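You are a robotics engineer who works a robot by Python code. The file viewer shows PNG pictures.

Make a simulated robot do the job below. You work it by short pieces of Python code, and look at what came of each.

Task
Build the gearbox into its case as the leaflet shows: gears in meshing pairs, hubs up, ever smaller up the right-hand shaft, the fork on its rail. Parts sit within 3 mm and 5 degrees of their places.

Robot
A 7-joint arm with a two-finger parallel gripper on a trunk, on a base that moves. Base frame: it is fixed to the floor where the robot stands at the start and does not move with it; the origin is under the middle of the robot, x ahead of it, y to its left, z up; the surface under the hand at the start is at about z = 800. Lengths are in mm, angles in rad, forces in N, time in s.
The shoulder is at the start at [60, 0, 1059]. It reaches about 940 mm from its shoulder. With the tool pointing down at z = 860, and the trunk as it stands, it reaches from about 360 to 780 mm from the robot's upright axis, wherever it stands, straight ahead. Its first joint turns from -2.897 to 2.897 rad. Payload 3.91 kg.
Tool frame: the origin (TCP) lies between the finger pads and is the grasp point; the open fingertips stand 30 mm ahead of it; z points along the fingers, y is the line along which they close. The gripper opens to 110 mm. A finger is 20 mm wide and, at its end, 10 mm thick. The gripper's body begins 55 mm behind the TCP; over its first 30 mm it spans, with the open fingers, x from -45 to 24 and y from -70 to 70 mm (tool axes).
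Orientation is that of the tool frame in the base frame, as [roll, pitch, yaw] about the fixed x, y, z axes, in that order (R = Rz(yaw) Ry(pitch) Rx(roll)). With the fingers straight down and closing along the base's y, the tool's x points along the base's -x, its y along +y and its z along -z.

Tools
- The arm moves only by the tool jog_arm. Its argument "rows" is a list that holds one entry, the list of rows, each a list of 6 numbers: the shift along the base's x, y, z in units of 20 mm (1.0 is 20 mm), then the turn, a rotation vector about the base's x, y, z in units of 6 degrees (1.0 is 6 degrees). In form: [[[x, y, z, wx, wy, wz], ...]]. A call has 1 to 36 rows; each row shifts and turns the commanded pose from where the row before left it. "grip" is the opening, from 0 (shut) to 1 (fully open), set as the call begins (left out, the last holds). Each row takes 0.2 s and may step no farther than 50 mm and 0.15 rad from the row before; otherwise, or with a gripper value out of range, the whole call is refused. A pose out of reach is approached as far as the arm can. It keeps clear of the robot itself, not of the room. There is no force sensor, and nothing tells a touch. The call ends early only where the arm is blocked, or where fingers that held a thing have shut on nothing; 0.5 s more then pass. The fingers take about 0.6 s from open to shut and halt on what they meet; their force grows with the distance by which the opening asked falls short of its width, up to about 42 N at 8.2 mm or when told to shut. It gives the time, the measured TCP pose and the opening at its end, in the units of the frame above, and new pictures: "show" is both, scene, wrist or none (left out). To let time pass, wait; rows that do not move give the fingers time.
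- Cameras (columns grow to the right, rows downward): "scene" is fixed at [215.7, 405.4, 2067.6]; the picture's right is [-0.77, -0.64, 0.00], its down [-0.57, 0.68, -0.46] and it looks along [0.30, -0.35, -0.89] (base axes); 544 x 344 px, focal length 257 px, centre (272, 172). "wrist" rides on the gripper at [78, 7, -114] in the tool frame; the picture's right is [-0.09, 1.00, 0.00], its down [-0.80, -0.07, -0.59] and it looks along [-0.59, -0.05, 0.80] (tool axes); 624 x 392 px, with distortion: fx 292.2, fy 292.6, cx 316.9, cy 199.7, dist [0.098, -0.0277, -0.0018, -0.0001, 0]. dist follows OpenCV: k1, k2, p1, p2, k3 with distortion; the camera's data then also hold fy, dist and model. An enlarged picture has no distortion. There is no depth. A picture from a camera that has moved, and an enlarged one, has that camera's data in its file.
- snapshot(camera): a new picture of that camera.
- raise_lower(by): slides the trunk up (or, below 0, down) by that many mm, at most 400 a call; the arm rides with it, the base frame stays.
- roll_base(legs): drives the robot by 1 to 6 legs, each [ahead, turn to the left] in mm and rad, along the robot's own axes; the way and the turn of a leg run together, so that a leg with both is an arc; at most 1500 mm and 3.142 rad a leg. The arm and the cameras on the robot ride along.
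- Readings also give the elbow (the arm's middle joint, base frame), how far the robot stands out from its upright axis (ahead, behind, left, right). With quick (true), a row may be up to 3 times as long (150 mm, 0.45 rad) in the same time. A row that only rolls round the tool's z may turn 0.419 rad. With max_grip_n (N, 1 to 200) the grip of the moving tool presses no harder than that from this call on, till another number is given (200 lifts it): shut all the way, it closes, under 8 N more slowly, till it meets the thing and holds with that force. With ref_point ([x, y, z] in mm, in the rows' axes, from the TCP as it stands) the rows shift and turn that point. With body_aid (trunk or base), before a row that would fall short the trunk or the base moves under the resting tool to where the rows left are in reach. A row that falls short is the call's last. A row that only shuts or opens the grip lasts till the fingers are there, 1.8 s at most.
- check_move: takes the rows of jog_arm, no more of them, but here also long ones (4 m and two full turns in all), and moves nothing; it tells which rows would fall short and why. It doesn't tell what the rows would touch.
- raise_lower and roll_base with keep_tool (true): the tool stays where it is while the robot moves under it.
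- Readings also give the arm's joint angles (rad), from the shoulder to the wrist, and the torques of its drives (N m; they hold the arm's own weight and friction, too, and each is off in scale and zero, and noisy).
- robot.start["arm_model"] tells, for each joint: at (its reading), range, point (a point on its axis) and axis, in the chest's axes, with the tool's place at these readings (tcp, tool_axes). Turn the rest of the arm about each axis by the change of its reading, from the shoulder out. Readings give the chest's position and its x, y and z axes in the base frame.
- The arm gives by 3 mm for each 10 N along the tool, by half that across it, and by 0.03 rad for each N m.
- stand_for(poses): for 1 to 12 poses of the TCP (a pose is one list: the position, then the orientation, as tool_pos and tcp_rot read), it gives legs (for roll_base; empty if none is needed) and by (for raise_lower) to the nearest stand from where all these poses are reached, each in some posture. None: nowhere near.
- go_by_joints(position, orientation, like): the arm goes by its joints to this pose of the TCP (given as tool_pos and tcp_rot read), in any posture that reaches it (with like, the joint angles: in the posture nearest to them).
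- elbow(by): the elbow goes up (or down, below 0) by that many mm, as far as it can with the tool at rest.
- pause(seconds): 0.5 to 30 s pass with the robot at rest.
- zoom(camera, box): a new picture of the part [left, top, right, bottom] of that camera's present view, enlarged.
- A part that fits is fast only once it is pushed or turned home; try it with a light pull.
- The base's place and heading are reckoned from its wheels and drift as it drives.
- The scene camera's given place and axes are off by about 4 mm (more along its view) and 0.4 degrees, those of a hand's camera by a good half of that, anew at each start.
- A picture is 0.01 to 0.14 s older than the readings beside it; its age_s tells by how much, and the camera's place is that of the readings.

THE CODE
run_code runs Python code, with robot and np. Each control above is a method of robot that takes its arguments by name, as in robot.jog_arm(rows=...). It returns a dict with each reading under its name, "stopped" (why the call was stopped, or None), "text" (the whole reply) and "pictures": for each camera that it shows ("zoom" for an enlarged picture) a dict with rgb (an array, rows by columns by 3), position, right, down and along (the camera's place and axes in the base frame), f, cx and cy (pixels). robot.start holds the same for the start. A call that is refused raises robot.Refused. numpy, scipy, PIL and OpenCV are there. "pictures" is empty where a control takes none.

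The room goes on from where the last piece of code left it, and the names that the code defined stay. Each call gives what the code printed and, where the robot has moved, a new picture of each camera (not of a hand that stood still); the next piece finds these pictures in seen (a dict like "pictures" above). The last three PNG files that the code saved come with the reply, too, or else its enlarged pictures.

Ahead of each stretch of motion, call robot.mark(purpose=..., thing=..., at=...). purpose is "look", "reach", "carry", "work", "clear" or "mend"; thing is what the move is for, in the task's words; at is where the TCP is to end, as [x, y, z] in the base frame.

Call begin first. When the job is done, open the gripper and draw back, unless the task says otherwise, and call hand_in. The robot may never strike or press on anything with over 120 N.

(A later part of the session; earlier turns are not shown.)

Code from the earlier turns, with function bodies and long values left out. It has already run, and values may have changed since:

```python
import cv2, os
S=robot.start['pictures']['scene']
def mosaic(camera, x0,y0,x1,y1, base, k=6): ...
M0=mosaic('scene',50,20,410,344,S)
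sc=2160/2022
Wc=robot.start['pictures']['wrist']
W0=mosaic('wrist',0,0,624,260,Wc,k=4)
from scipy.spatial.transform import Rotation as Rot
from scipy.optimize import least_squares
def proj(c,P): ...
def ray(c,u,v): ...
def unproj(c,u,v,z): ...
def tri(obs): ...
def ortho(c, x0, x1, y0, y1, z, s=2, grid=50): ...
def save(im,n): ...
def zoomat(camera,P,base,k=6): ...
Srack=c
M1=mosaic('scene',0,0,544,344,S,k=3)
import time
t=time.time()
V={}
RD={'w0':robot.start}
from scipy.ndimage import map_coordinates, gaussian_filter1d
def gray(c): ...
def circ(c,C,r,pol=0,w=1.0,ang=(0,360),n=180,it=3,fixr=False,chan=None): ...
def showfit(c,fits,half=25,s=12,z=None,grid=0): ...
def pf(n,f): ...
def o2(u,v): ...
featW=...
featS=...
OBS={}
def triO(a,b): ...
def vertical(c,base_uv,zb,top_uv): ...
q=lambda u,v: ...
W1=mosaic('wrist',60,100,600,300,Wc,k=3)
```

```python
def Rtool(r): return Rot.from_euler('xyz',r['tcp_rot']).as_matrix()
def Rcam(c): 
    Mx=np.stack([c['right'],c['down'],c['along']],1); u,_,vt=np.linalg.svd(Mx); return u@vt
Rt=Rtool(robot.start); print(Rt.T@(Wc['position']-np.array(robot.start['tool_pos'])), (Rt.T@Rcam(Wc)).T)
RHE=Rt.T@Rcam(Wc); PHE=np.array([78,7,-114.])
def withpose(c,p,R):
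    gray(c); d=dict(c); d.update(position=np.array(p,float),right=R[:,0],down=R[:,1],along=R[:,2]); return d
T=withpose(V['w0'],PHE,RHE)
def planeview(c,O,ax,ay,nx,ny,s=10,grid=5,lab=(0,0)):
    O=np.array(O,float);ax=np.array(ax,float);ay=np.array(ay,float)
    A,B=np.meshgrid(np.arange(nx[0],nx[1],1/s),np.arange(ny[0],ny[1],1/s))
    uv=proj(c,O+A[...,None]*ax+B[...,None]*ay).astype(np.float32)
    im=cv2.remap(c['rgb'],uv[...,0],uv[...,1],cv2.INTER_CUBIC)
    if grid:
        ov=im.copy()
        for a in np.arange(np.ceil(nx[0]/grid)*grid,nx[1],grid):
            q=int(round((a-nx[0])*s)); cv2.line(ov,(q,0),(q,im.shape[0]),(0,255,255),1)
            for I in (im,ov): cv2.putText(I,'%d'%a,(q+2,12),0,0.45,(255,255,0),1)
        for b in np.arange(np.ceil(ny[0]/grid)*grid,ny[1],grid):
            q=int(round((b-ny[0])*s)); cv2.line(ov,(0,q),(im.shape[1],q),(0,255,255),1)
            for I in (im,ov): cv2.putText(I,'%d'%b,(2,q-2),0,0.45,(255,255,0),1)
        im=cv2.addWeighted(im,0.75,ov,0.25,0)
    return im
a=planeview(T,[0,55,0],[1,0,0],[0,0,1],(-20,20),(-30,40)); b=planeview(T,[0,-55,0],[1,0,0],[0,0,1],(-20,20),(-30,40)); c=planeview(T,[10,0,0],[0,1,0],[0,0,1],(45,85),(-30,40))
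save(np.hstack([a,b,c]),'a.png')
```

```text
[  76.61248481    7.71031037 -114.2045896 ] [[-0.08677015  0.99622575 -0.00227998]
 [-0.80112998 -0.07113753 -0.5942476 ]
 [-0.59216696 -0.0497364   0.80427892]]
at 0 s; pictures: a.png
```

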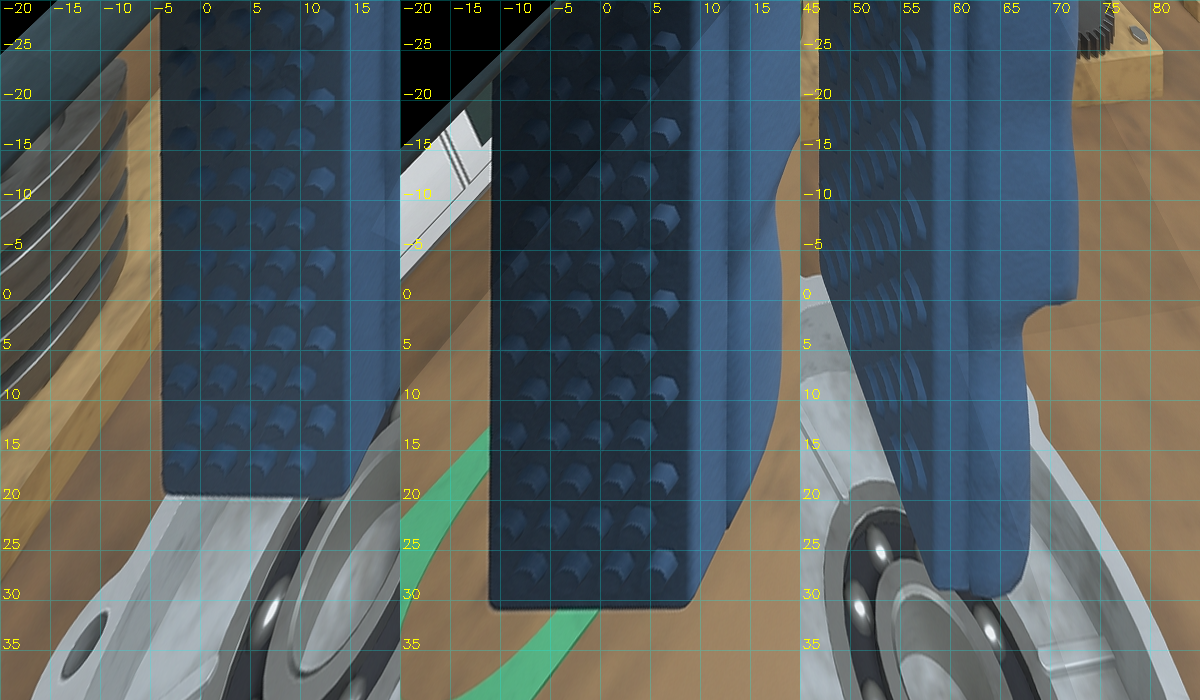

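```python
YB=np.radians(-4.5)
def Rdown(yaw): return Rot.from_euler('z',yaw)*Rot.from_matrix(np.diag([-1.,1,-1]))
def brief(r): print({k:r[k] for k in ['stopped','clock','tool_pos','tcp_rot','width','joint angles','joint torques','robot x, y, heading','chest position','elbow']})
def path(p0,R0,wps,vmax=44,wmax=0.135,acc=14,blend=40,vend=None,rspan=None):
    """wps: list of (pos, Rot or None[, vmax on the leg]); rounded corners, eased ends"""
    P=[np.array(p0,float)]+[np.array(w[0],float) for w in wps]; Rs=[R0]
    for w in wps: Rs.append(w[1] if w[1] is not None else Rs[-1])
    vm=[w[2] if len(w)>2 else vmax for w in wps]
    rv=[np.zeros(3)]
    for a,b in zip(Rs[:-1],Rs[1:]): rv.append((b*R0.inv()).as_rotvec())
    K=vmax/wmax
    Q=[np.r_[p,r*K] for p,r in zip(P,rv)]
    nrm=lambda d:np.maximum(np.linalg.norm(d[...,:3],axis=-1),np.linalg.norm(d[...,3:],axis=-1))
    pts=[Q[0]];vl=[vm[0]]
    def line(a,b,v):
        n=max(2,int(nrm(b-a)/0.25))
        for t in np.linspace(0,1,n)[1:]: pts.append(a+(b-a)*t); vl.append(v)
    cur=Q[0]
    for i in range(1,len(Q)):
        if i<len(Q)-1:
            l0,l1=nrm(Q[i]-Q[i-1]),nrm(Q[i+1]-Q[i]); bl=blend[i-1] if np.ndim(blend) else blend
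            b0,b1=min(bl,l0*0.5),min(bl,l1*0.5)
            a=Q[i]-(Q[i]-Q[i-1])*b0/max(l0,1e-9); b=Q[i]+(Q[i+1]-Q[i])*b1/max(l1,1e-9)
            line(cur,a,vm[i-1])
            for t in np.linspace(0,1,max(3,int((b0+b1)/0.25)))[1:]: pts.append((1-t)**2*a+2*t*(1-t)*Q[i]+t*t*b); vl.append(vm[i-1] if t<0.5 else vm[i])
            cur=b
        else: line(cur,Q[i],vm[i-1])
    pts=np.array(pts); v=np.array(vl,float); ds=nrm(np.diff(pts,axis=0))+1e-9
    v[0]=min(v[0],3); v[-1]=min(v[-1],2 if vend is None else vend)
    for i in range(1,len(v)): v[i]=min(v[i],np.sqrt(v[i-1]**2+2*acc*ds[i-1]))
    for i in range(len(v)-2,-1,-1): v[i]=min(v[i],np.sqrt(v[i+1]**2+2*acc*ds[i]))
    t=np.r_[0,np.cumsum(ds/((v[1:]+v[:-1])/2))]; n=max(1,int(np.ceil(t[-1])))
    q=np.stack([np.interp(np.linspace(0,t[-1],n+1),t,pts[:,j]) for j in range(6)],1)
    rows=[]
    for a,b in zip(q[:-1],q[1:]):
        dr=(Rot.from_rotvec(b[3:]/K)*Rot.from_rotvec(a[3:]/K).inv()).as_rotvec()
        rows.append([float(x) for x in np.r_[(b[:3]-a[:3])/20,np.degrees(dr)/6]])
    return rows,P[-1],Rs[-1]
LOG=[]
def go(wps,grip=None,force=None,check=False,pre=0,post=0,**kw):
    global CP,CR,last
    rows,p,R=path(CP,CR,wps,**kw) if wps else ([],CP,CR)
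    rows=[[0.]*6]*pre+rows+[[0.]*6]*post
    if check: print(len(rows),robot.check_move(rows=[rows])['text']); return
    assert len(rows)<=36,len(rows)
    a=dict(rows=[rows])
    if grip is not None: a['grip']=grip/110
    if force is not None: a['max_grip_n']=force
    last=robot.jog_arm(**a); CP,CR=p,R
    LOG.append((CP.copy(),CR,last))
    brief(last); print(len(rows),'rows; cmd',CP.round(2),'err',(np.array(last['tool_pos'])-CP).round(2),'roterr',(Rot.from_euler('xyz',last['tcp_rot'])*CR.inv()).as_rotvec().round(4))
    if last['stopped']: print(last['text'])
    return last
def look(name,box=(60,20,600,250)):
    global Wc
    r=robot.snapshot(camera='wrist'); Wc=r['pictures']['wrist']
    V[name]=mosaic('wrist',*box,Wc,k=6); RD[name]=dict(last); RD[name]['cmd']=(CP.copy(),CR)
    Rt=Rtool(last); print('cam in tool',(Rt.T@(Wc['position']-np.array(last['tool_pos']))).round(2),Rot.from_matrix(Rt.T@Rcam(Wc)@RHE.T).as_rotvec().round(4))
    return V[name]
robot.mark(purpose='reach',thing='left-hand shaft',at=[746,100,905])
last=robot.roll_base(legs=[[150,0]]); print(last['text'])
CP=np.array(last['tool_pos']); CR=Rot.from_euler('xyz',last['tcp_rot'])
look('w1',(150,0,600,250))
```

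```text
clock: 1.6
tool_pos: [600.9, -163.8, 1167.8]
tcp_rot: [-3.141, 0.0, 3.138]
width: 109.9
joint angles: [0.112, 0.101, -0.312, 1.752, 0.031, 1.293, -0.431]
joint torques: [0.6, -11.83, 0.1, -7.37, -0.02, 0.01, -0.13]
elbow: [282.0, -18.7, 1432.9]
trunk travel left (down, up): [-504.0, 106.0]
robot x, y, heading: [152.4, 3.6, 0.002]
stands out: [500.0, 250.0, 258.0, 258.0]
chest position: [152.1, -0.0, 1058.7]
chest axes: [[1.0, -0.0009, -0.0003], [0.0009, 1.0, 0.0], [0.0003, 0.0, 1.0]]
cam in tool [  78.12    6.15 -114.6 ] [ 0.0035 -0.0003 -0.0013]
at 2 s; pictures: scene, wrist, 173_zoom.png, 174_zoom.png, 175_zoom.png
```

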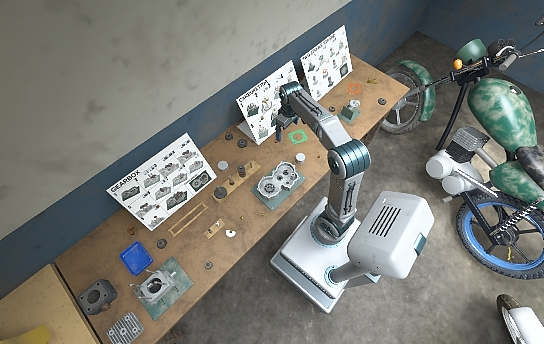

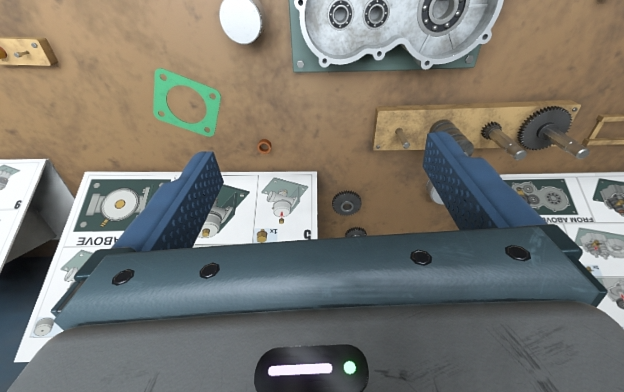

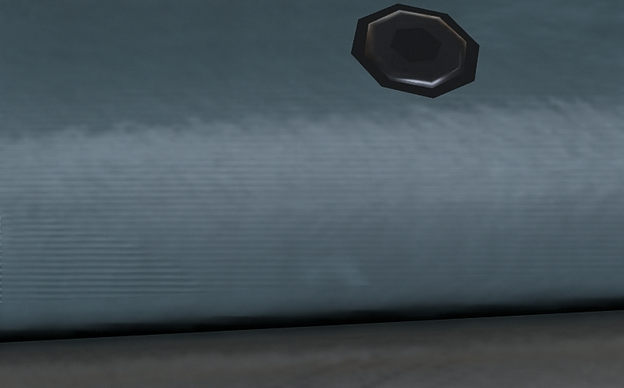

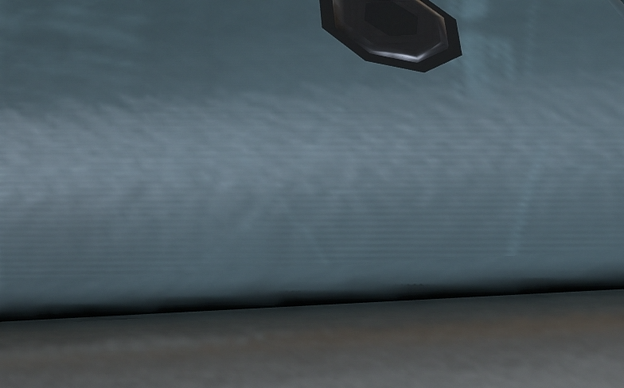

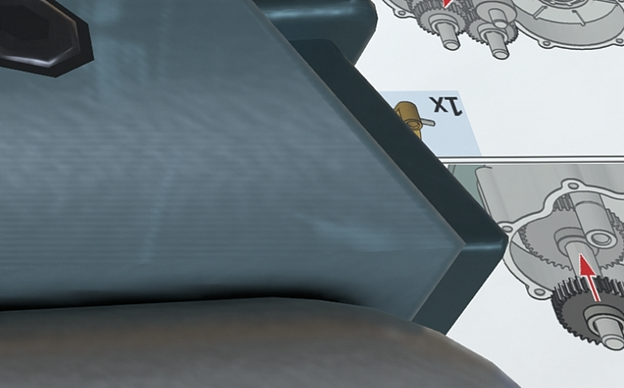

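```python
def crop(c,P,half=250,k=1):
    u,v=proj(c,P); u0,v0=int(u-half),int(v-half)
    M_=np.array([[k,0,-u0*k+(k-1)/2],[0,k,-v0*k+(k-1)/2]],float)
    d={kk:vv for kk,vv in c.items() if kk!='g'}; d.update(rgb=cv2.warpAffine(c['rgb'],M_,(int(2*half*k),int(2*half*k)),flags=cv2.INTER_CUBIC),f=c['f']*k,cx=(c['cx']-u0)*k,cy=(c['cy']-v0)*k); return d
c1=crop(V['w1'],[750,135,860],380,2); save(c1['rgb'],'a.png')
V['s1']=mosaic('scene',180,30,450,330,S); save(V['s1']['rgb'],'b.png')
```

```text
at 2 s; pictures: a.png, b.png
```

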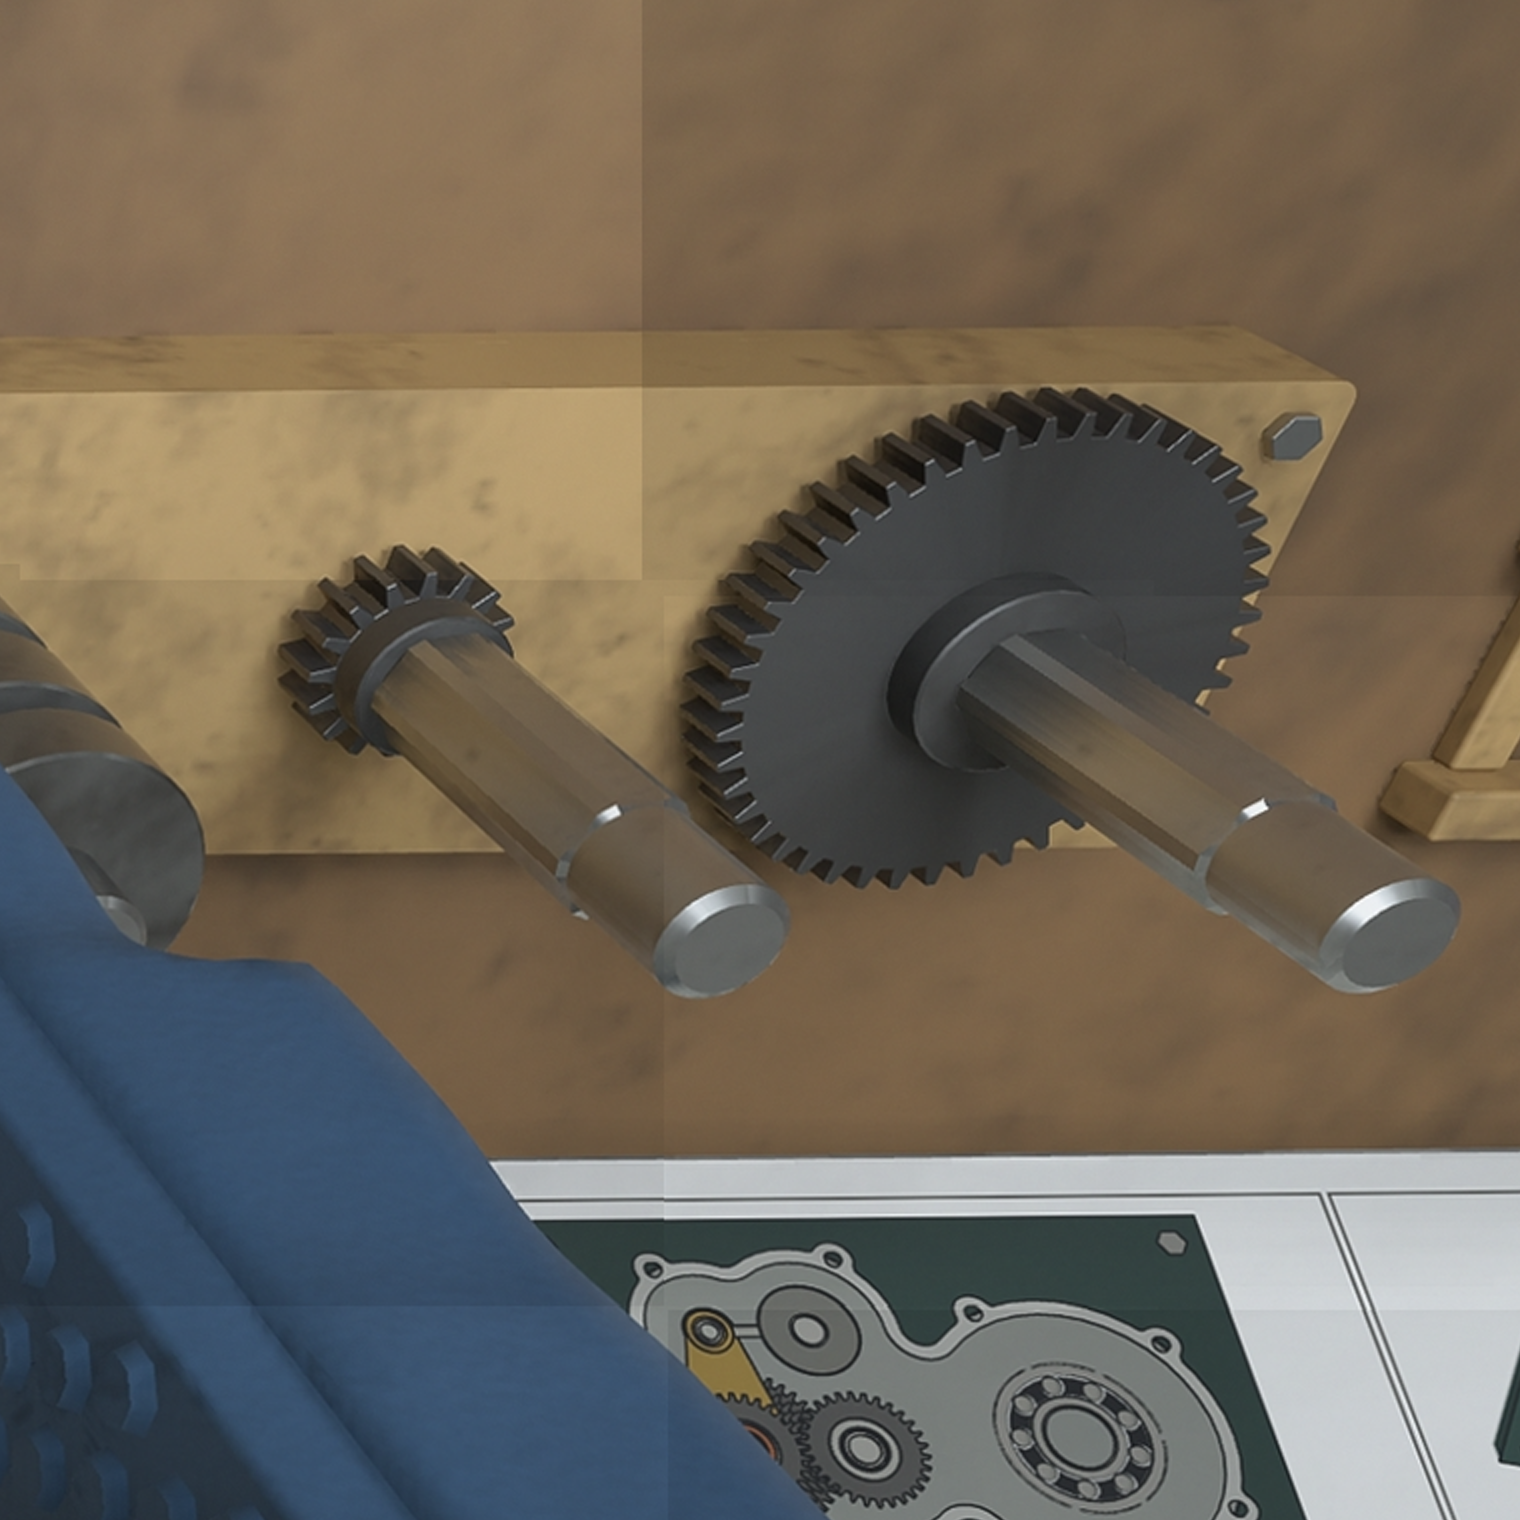

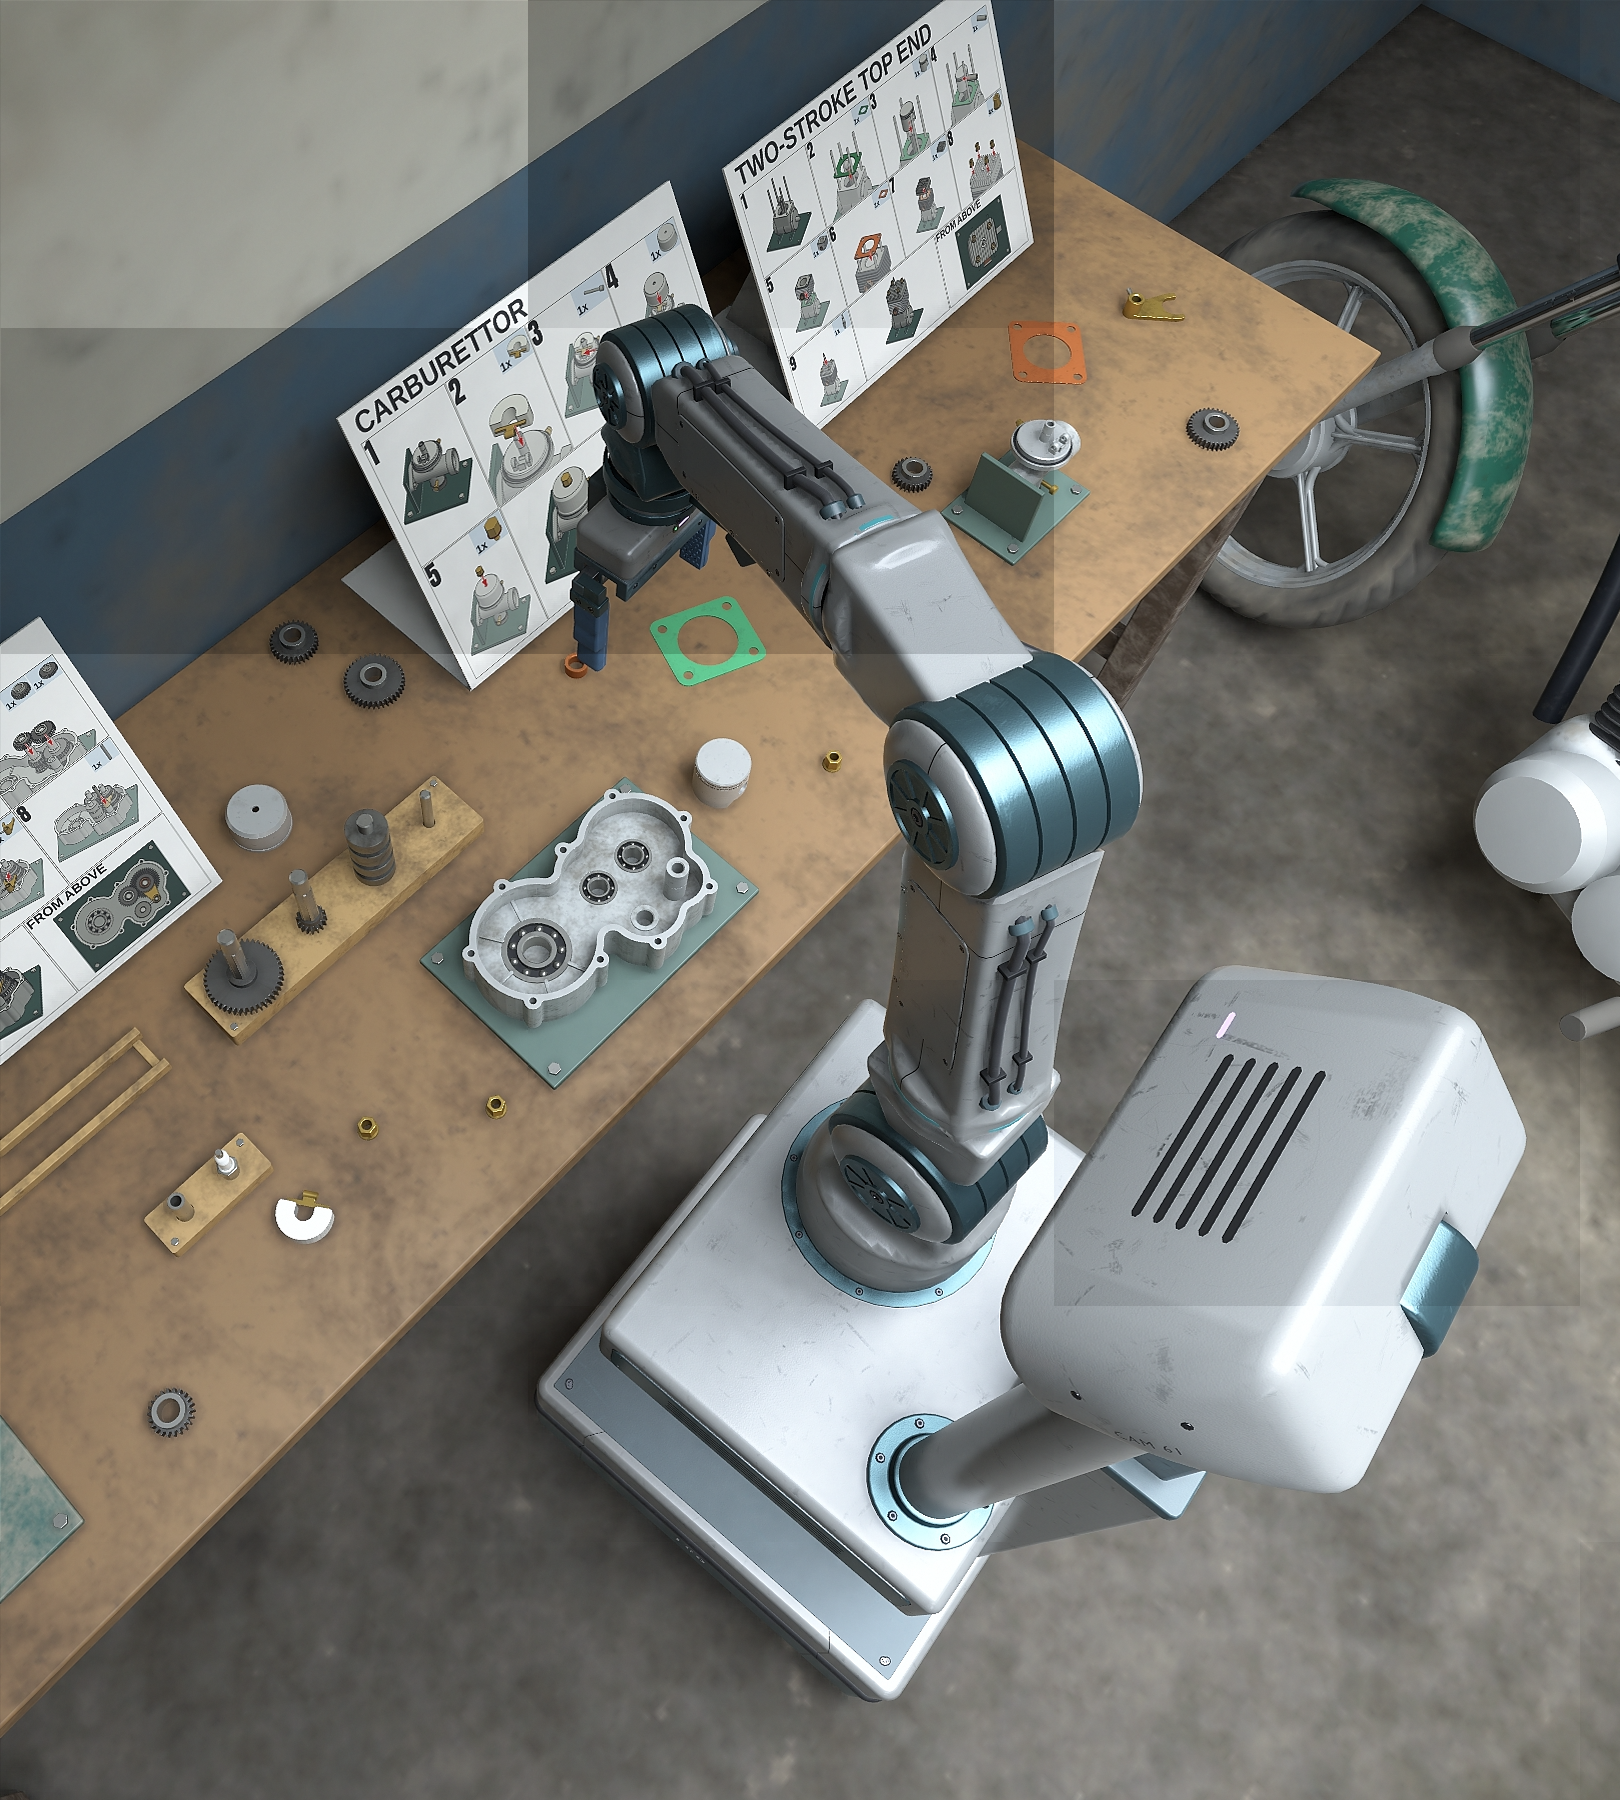

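```python
print(tri([(c1,727,945),(Srack,*q(706,475))]) if callable(q) else None)
print(tri([(c1,1397,941),(Srack,*q(490,655))]))
print(vertical(c1,(975,655),836,(1397,941)))
# platform corner from the two base stands
s1b=withpose(V['s1'],S['position']-np.array([152.5,0,0]),Rcam(S))
print('plat FL',tri([(s1b,603,1335),(M0,1439*sc,1437*sc)]),'FR',tri([(s1b,868,1000),(M0,1690*sc,1100*sc)]),'base FL',tri([(s1b,569,1384),(M0,1362*sc,1438*sc)]))
print('gF',tri([(V['s1'],913,467),(W0,206,735)]))
go([([735,85,1020],Rdown(YB)),([745,99,965],None)],check=True)
save(np.zeros((8,8,3),np.uint8),'a.png')
```

```text
(array([745.52904296,  99.41726051, 916.88329831]), [2.1, 2.1])
(array([751.70473289, 176.7843505 , 917.59743876]), [2.31, 2.31])
(array([749.3, 175.6, 836. ]), array([918.1]), array([-3.2,  4.6]))
plat FL (array([174.19718466, 212.802168  , 830.73840358]), [2.41, 2.41]) FR (array([ 170.79714599, -131.19588168,  879.54599186]), [0.49, 0.49]) base FL (array([223.5746972 , 182.61995882, 231.12717061]), [0.08, 0.08])
gF (array([ 641.49554519, -705.55161161,  798.70040208]), [0.15, 0.15])
12 every row is in reach
at 2 s; pictures: scene, wrist, a.png
```

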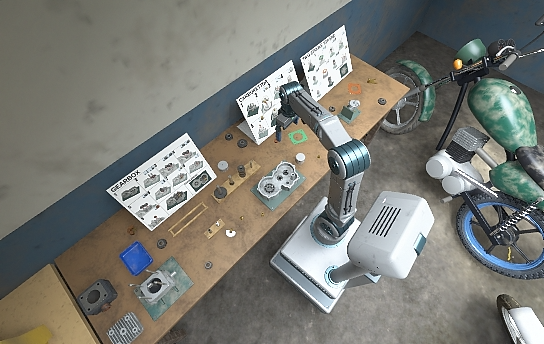

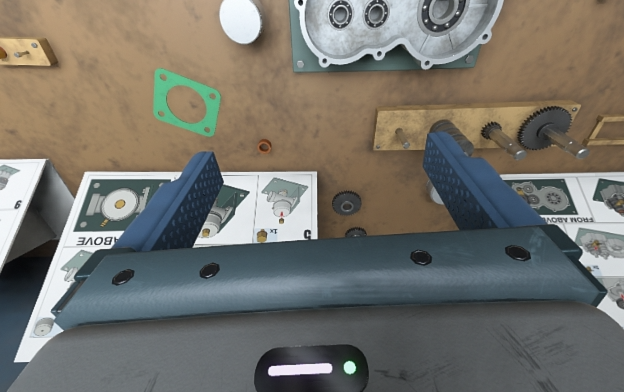

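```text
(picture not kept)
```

```python
robot.mark(purpose='reach',thing='left-hand shaft',at=[745,98,905])
CP=np.array([600.8,-163.3,1168.2]); CR=Rdown(-0.001)
go([([735,85,1020],Rdown(YB)),([745,98,965],None)],grip=40)
look('w2')
save(cv2.resize(V['w2']['rgb'],None,fx=0.6,fy=0.6,interpolation=cv2.INTER_AREA),'a.png')
```

```text
{'stopped': None, 'clock': 4.4, 'tool_pos': [743.9, 97.5, 965.7], 'tcp_rot': [3.139, -0.002, 3.068], 'width': 39.8, 'joint angles': [-0.255, 0.586, -0.101, 1.644, 0.073, 0.915, 0.199], 'joint torques': [0.34, -20.43, 0.07, -6.34, -0.05, -0.08, -0.13], 'robot x, y, heading': [152.4, 3.6, 0.002], 'chest position': [151.9, 0.2, 1058.7], 'elbow': [447.9, 54.3, 1352.9]}
12 rows; cmd [745.  98. 965.] err [-1.1 -0.5  0.7] roterr [0.0027 0.0018 0.0049]
cam in tool [  77.6     7.93 -113.12] [ 0.0033 -0.0014  0.003 ]
at 4 s; pictures: scene, wrist, a.png
```

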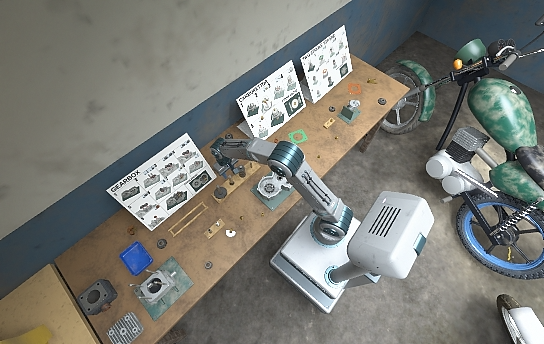

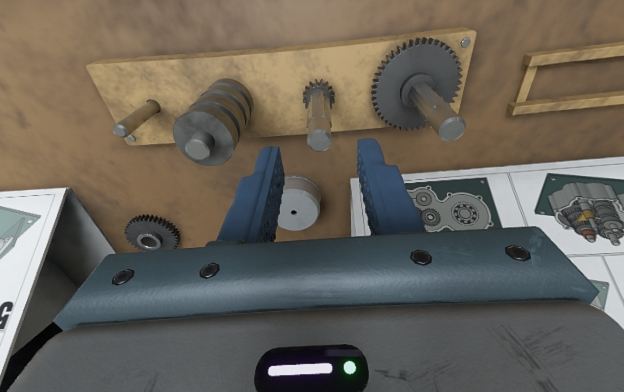

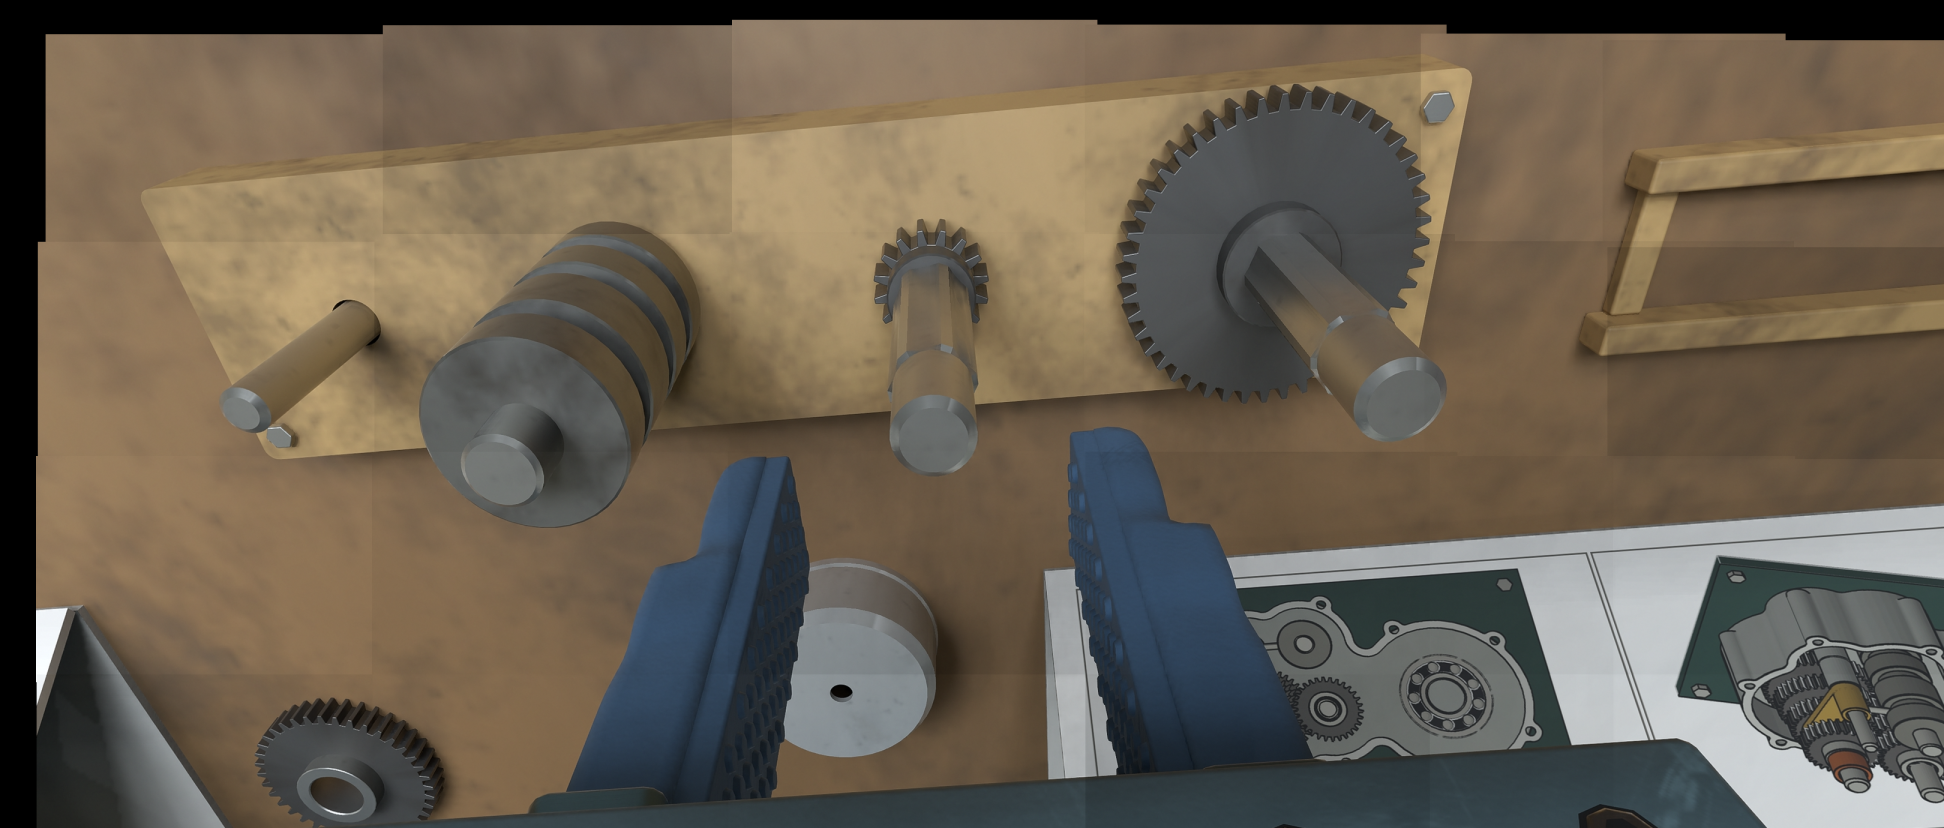

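```python
HE=[Rot.from_matrix(Rtool(RD[n]).T@Rcam(V[n])) for n in ['w0','w1','w2']]
RHE=Rot.concatenate(HE).mean().as_matrix(); print(RHE.T)
PHE=np.array([77.5,4.8,-112.5])
T0=withpose(V['w0'],PHE,RHE);T2=withpose(V['w2'],PHE,RHE)
pv=lambda T,y0,y1:planeview(T,[10,0,0],[0,1,0],[0,0,1],(y0,y1),(-25,35),s=16)
save(np.hstack([pv(T0,-75,-45),pv(T2,-40,-10),pv(T2,10,40),pv(T0,45,75)]),'a.png')
```

```text
[[-8.73214898e-02  9.96180180e-01 -7.58305978e-05]
 [-8.00750019e-01 -7.02360829e-02 -5.94866623e-01]
 [-5.92599666e-01 -5.18839184e-02  8.03824418e-01]]
at 4 s; pictures: a.png
```

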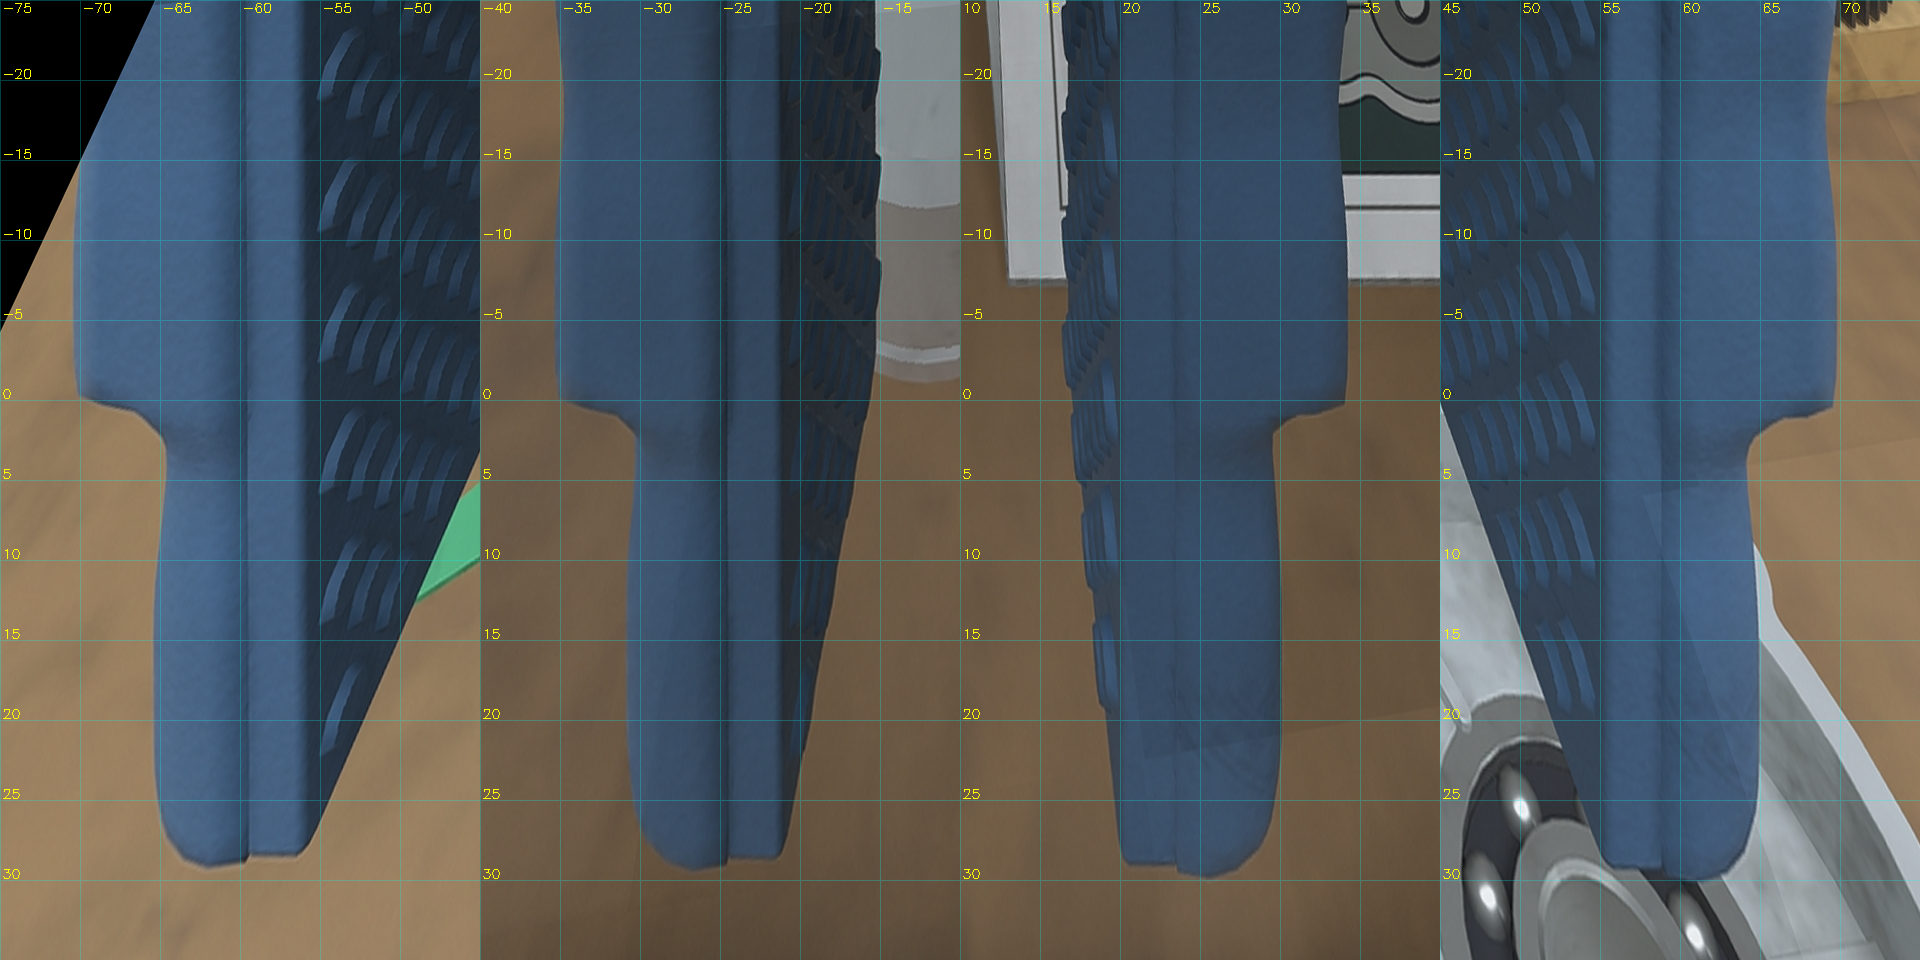

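```python
RN=RHE.copy(); PN=np.array([77.7,7.2,-114.0])   # nominal mount as given in pictures
RHE=Rot.from_euler('z',0.0037).as_matrix()@RN; PHE=np.array([77.4,5.35,-112.4])
def toolpose(n):
    c=V[n]; r=RD[n]
    Ra=Rot.from_matrix(Rcam(c)@RN.T); Rb=Rot.from_matrix(Rtool(r)); R=Rot.concatenate([Ra,Rb]).mean().as_matrix()
    p=((c['position']-R@PN)+np.array(r['tool_pos']))/2
    return p,R
def cam(n):
    p,R=toolpose(n); return withpose(V[n],p+R@PHE,R@RHE)
def tcam(n):
    "camera in a frame at the TCP with z up (x = -tool x, y = tool y)"
    F=np.diag([-1.,1,-1]); return withpose(V[n],F@PHE,F@RHE)
A,B=cam('w1'),cam('w2'); print(toolpose('w2')[0])
tiles=[]
for n,P,uv,r in [('sh1',[745.5,98,917],(933,438),6),('sh2',[751.7,175.5,917],(1403,402),6),('rail',[734,-42,880],(242,411),3.2),('drum',[741,22,915],(500,472),5.8)]:
    b=circ(B,unproj(B,uv[0]/0.6,uv[1]/0.6,P[2]),r,0,w=0.6); pf(n,b); tiles.append(showfit(B,[b],12,15))
    if n!='drum':
        a=circ(A,b['C'],b['r'],0,w=0.8); pf(n,a); tiles.append(showfit(A,[a],12,15))
        print(tri([(A,*proj(A,a['C'])),(B,*proj(B,b['C']))]))
save(np.hstack(tiles[:4]),'a.png');save(np.hstack(tiles[4:]),'b.png')
```

```text
[743.99032339  97.78307407 965.28050005]
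sh1 [742.68  97.87 917.  ] d=11.60 med=0.004 inl=0.97
sh1 [743.09  97.09 917.  ] d=11.68 med=0.203 inl=0.50
(array([743.41404349,  97.75387218, 916.00889901]), [0.24, 0.24])
sh2 [749.02 174.17 917.  ] d=11.58 med=0.013 inl=0.99
sh2 [749.19 173.66 917.  ] d=10.86 med=0.192 inl=0.61
(array([749.68401324, 174.58146304, 915.97085175]), [0.12, 0.12])
rail [731.12 -40.55 880.  ] d=6.86 med=0.013 inl=0.92
rail [731.   -41.04 880.  ] d=6.81 med=0.223 inl=0.44
(array([731.2597424 , -40.90166875, 879.5256098 ]), [0.02, 0.02])
drum [737.43  23.55 915.  ] d=11.92 med=0.019 inl=0.98
at 4 s; pictures: a.png, b.png
```

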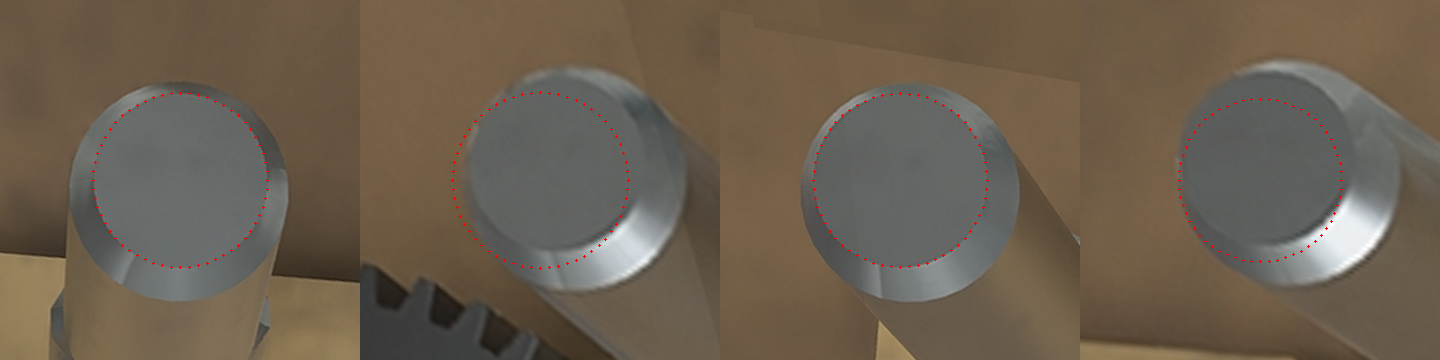

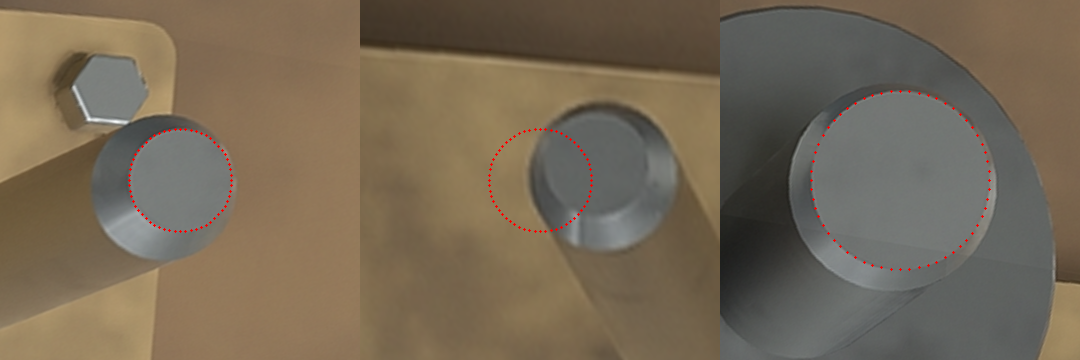

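```python
def find(c,C,r,pol=0,search=5,dr=0.03,ang=(0,360),w=None,chan=None,fixr=False):
    C=np.array(C,float); g=gray(c) if chan is None else chan
    px=np.linalg.norm(C-c['position'])/c['f']; st=max(px*0.7,0.1) if px<0.4 else px*0.4
    h=r*(1+dr)+search+5*st; t=np.arange(-h,h,st); X,Y=np.meshgrid(t,t,indexing='ij')
    uv=proj(c,np.stack([X+C[0],Y+C[1],np.full_like(X,C[2])],-1)).astype(np.float32)
    im=cv2.GaussianBlur(cv2.remap(g,uv[...,0],uv[...,1],cv2.INTER_LINEAR),(0,0),1.2)
    gx,gy=np.gradient(im); m=np.hypot(gx,gy)+1.5; gx=(gx/m).astype(np.float32); gy=(gy/m).astype(np.float32)
    angs=[ang] if np.isscalar(ang[0]) else ang
    a=np.radians(np.concatenate([np.arange(a0,a1,4) for a0,a1 in angs])); k=int(search/st); i0=np.argmin(np.abs(t)); best=(-1e9,)
    for rr in np.arange(r*(1-dr),r*(1+dr)+1e-6,st):
        acc=np.zeros((2*k+1,2*k+1),np.float32)
        for aa in a:
            i=i0+int(round(rr*np.cos(aa)/st)); j=i0+int(round(rr*np.sin(aa)/st))
            v=gx[i-k:i+k+1,j-k:j+k+1]*np.cos(aa)+gy[i-k:i+k+1,j-k:j+k+1]*np.sin(aa)
            acc+=(np.abs(v) if pol==0 else np.maximum(pol*v,0))**3
        i,j=np.unravel_index(acc.argmax(),acc.shape)
        if acc[i,j]>best[0]: best=(acc[i,j],t[i0+i-k],t[i0+j-k],rr)
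    f=circ(c,C+[best[1],best[2],0],r if fixr else best[3],pol,w=w or max(2*px,0.25),ang=ang,chan=chan,fixr=fixr); f['score']=best[0]/len(a); return f
def tric(L): return tri([(c,*proj(c,f['C'])) for c,f in L])
def dia(c,f,z): return 2*f['r']*(c['position'][2]-z)/(c['position'][2]-f['C'][2])
for n,P,r in [('sh1',[742.7,97.9,917],5.8),('sh2',[749,174.2,917],5.8),('rail',[731.1,-40.5,880],3.43)]:
    a=find(A,P,r,search=6); b=find(B,P,r,search=1); X,e=tric([(A,a),(B,b)]); print(n,X.round(2),e,dia(A,a,X[2]),dia(B,b,X[2]),a['inl'])
    OBS[('w1',n)]=(proj(A,a['C']),a);OBS[('w2',n)]=(proj(B,b['C']),b)
f=find(B,[749,175,842],12.5,search=5,dr=0.08,ang=[(130,330)]); pf('sh2 hub',f)
f1=find(B,[743,98,842],10,search=5,dr=0.08,ang=[(100,260)]); pf('sh1 hub',f1)
save(np.hstack([showfit(B,[f],40,10,grid=5),showfit(B,[f1],40,10,grid=5)]),'a.png')
```

```text
sh1 [744.71  97.55 914.69] [0.86, 0.86] 11.937615706794004 11.76770910964526 0.7559523809523809
sh2 [750.95 174.93 915.02] [0.84, 0.84] 11.734986594760585 11.723969025246797 0.950920245398773
rail [733.11 -43.69 876.35] [0.79, 0.79] 7.002476052064711 6.984682785483367 0.9814814814814815
sh2 hub [748.07 173.42 842.  ] d=25.16 med=0.027 inl=0.95
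sh1 hub [743.94  97.82 842.  ] d=19.30 med=0.009 inl=1.00
at 4 s; pictures: a.png
```

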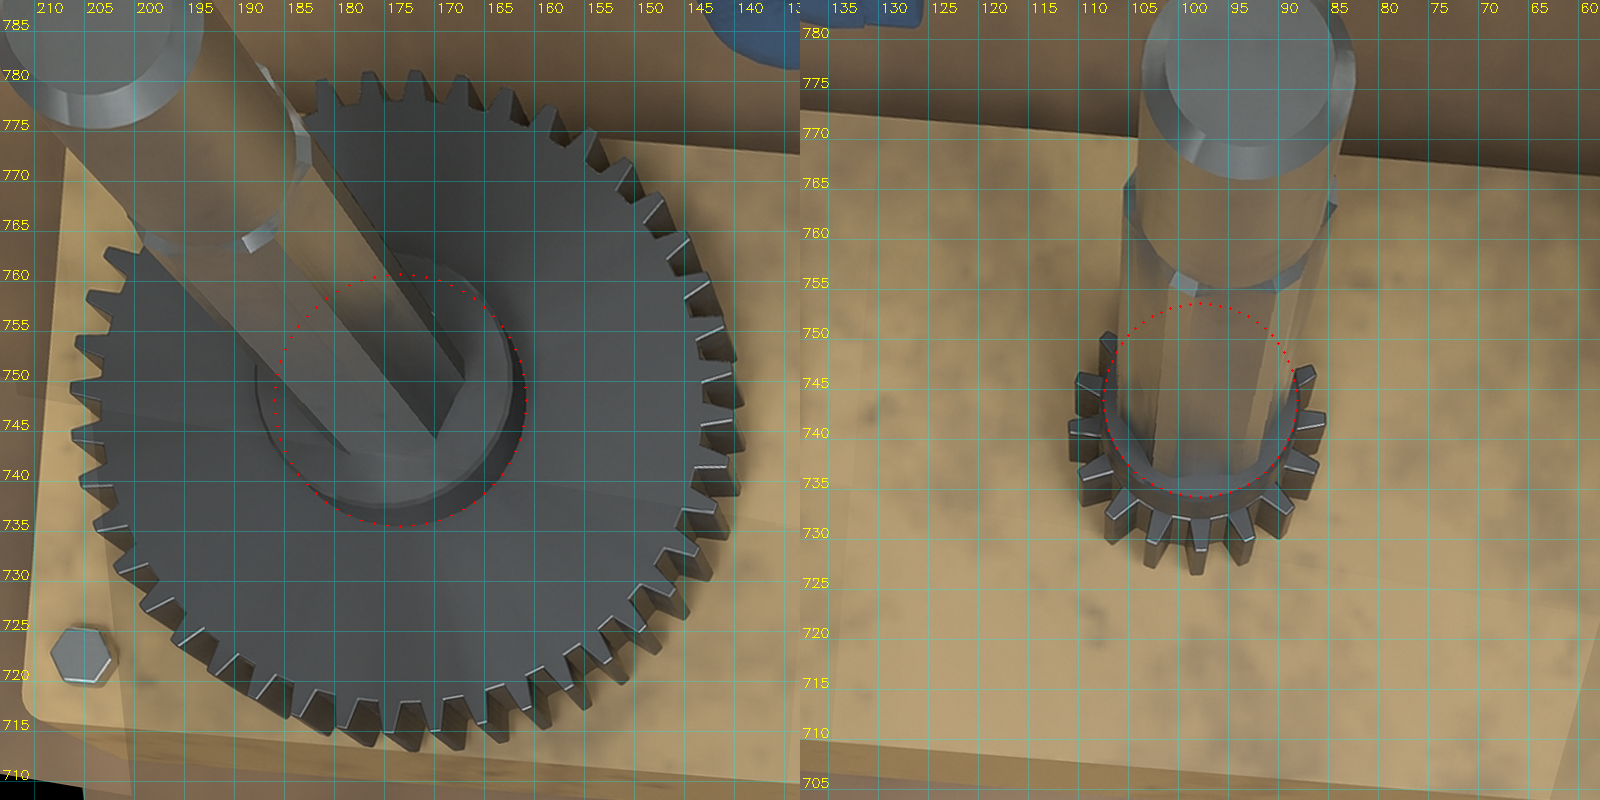

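```python
robot.mark(purpose='reach',thing='left-hand shaft',at=[744,98,905])
go([(CP+[-0.2,0,-60],None)],vmax=30)
go([],grip=0,pre=1)
look('w3',(200,20,450,240))
save(V['w3']['rgb'],'a.png')
```

```text
{'stopped': None, 'clock': 5.6, 'tool_pos': [743.5, 98.1, 904.9], 'tcp_rot': [3.139, -0.002, 3.068], 'width': 39.8, 'joint angles': [-0.246, 0.677, -0.091, 1.682, 0.084, 0.785, 0.188], 'joint torques': [1.23, -20.97, -0.27, -5.95, -0.01, -0.06, -0.12], 'robot x, y, heading': [152.4, 3.6, 0.002], 'chest position': [152.0, 0.1, 1058.7], 'elbow': [472.6, 58.9, 1331.8]}
4 rows; cmd [744.8  98.  905. ] err [-1.3  0.1 -0.1] roterr [0.0027 0.0018 0.0049]
{'stopped': None, 'clock': 6.1, 'tool_pos': [743.5, 98.2, 904.8], 'tcp_rot': [3.139, -0.002, 3.061], 'width': 15.9, 'joint angles': [-0.248, 0.679, -0.093, 1.682, 0.086, 0.785, 0.195], 'joint torques': [0.61, -20.6, -0.26, -6.15, -0.03, 0.03, -0.1], 'robot x, y, heading': [152.4, 3.6, 0.002], 'chest position': [151.9, 0.1, 1058.7], 'elbow': [470.8, 63.2, 1329.5]}
1 rows; cmd [744.8  98.  905. ] err [-1.3  0.2 -0.2] roterr [ 0.0027  0.0018 -0.0021]
cam in tool [  76.26    6.3  -114.73] [ 0.0002  0.0002 -0.0009]
at 6 s; pictures: scene, wrist, a.png
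```

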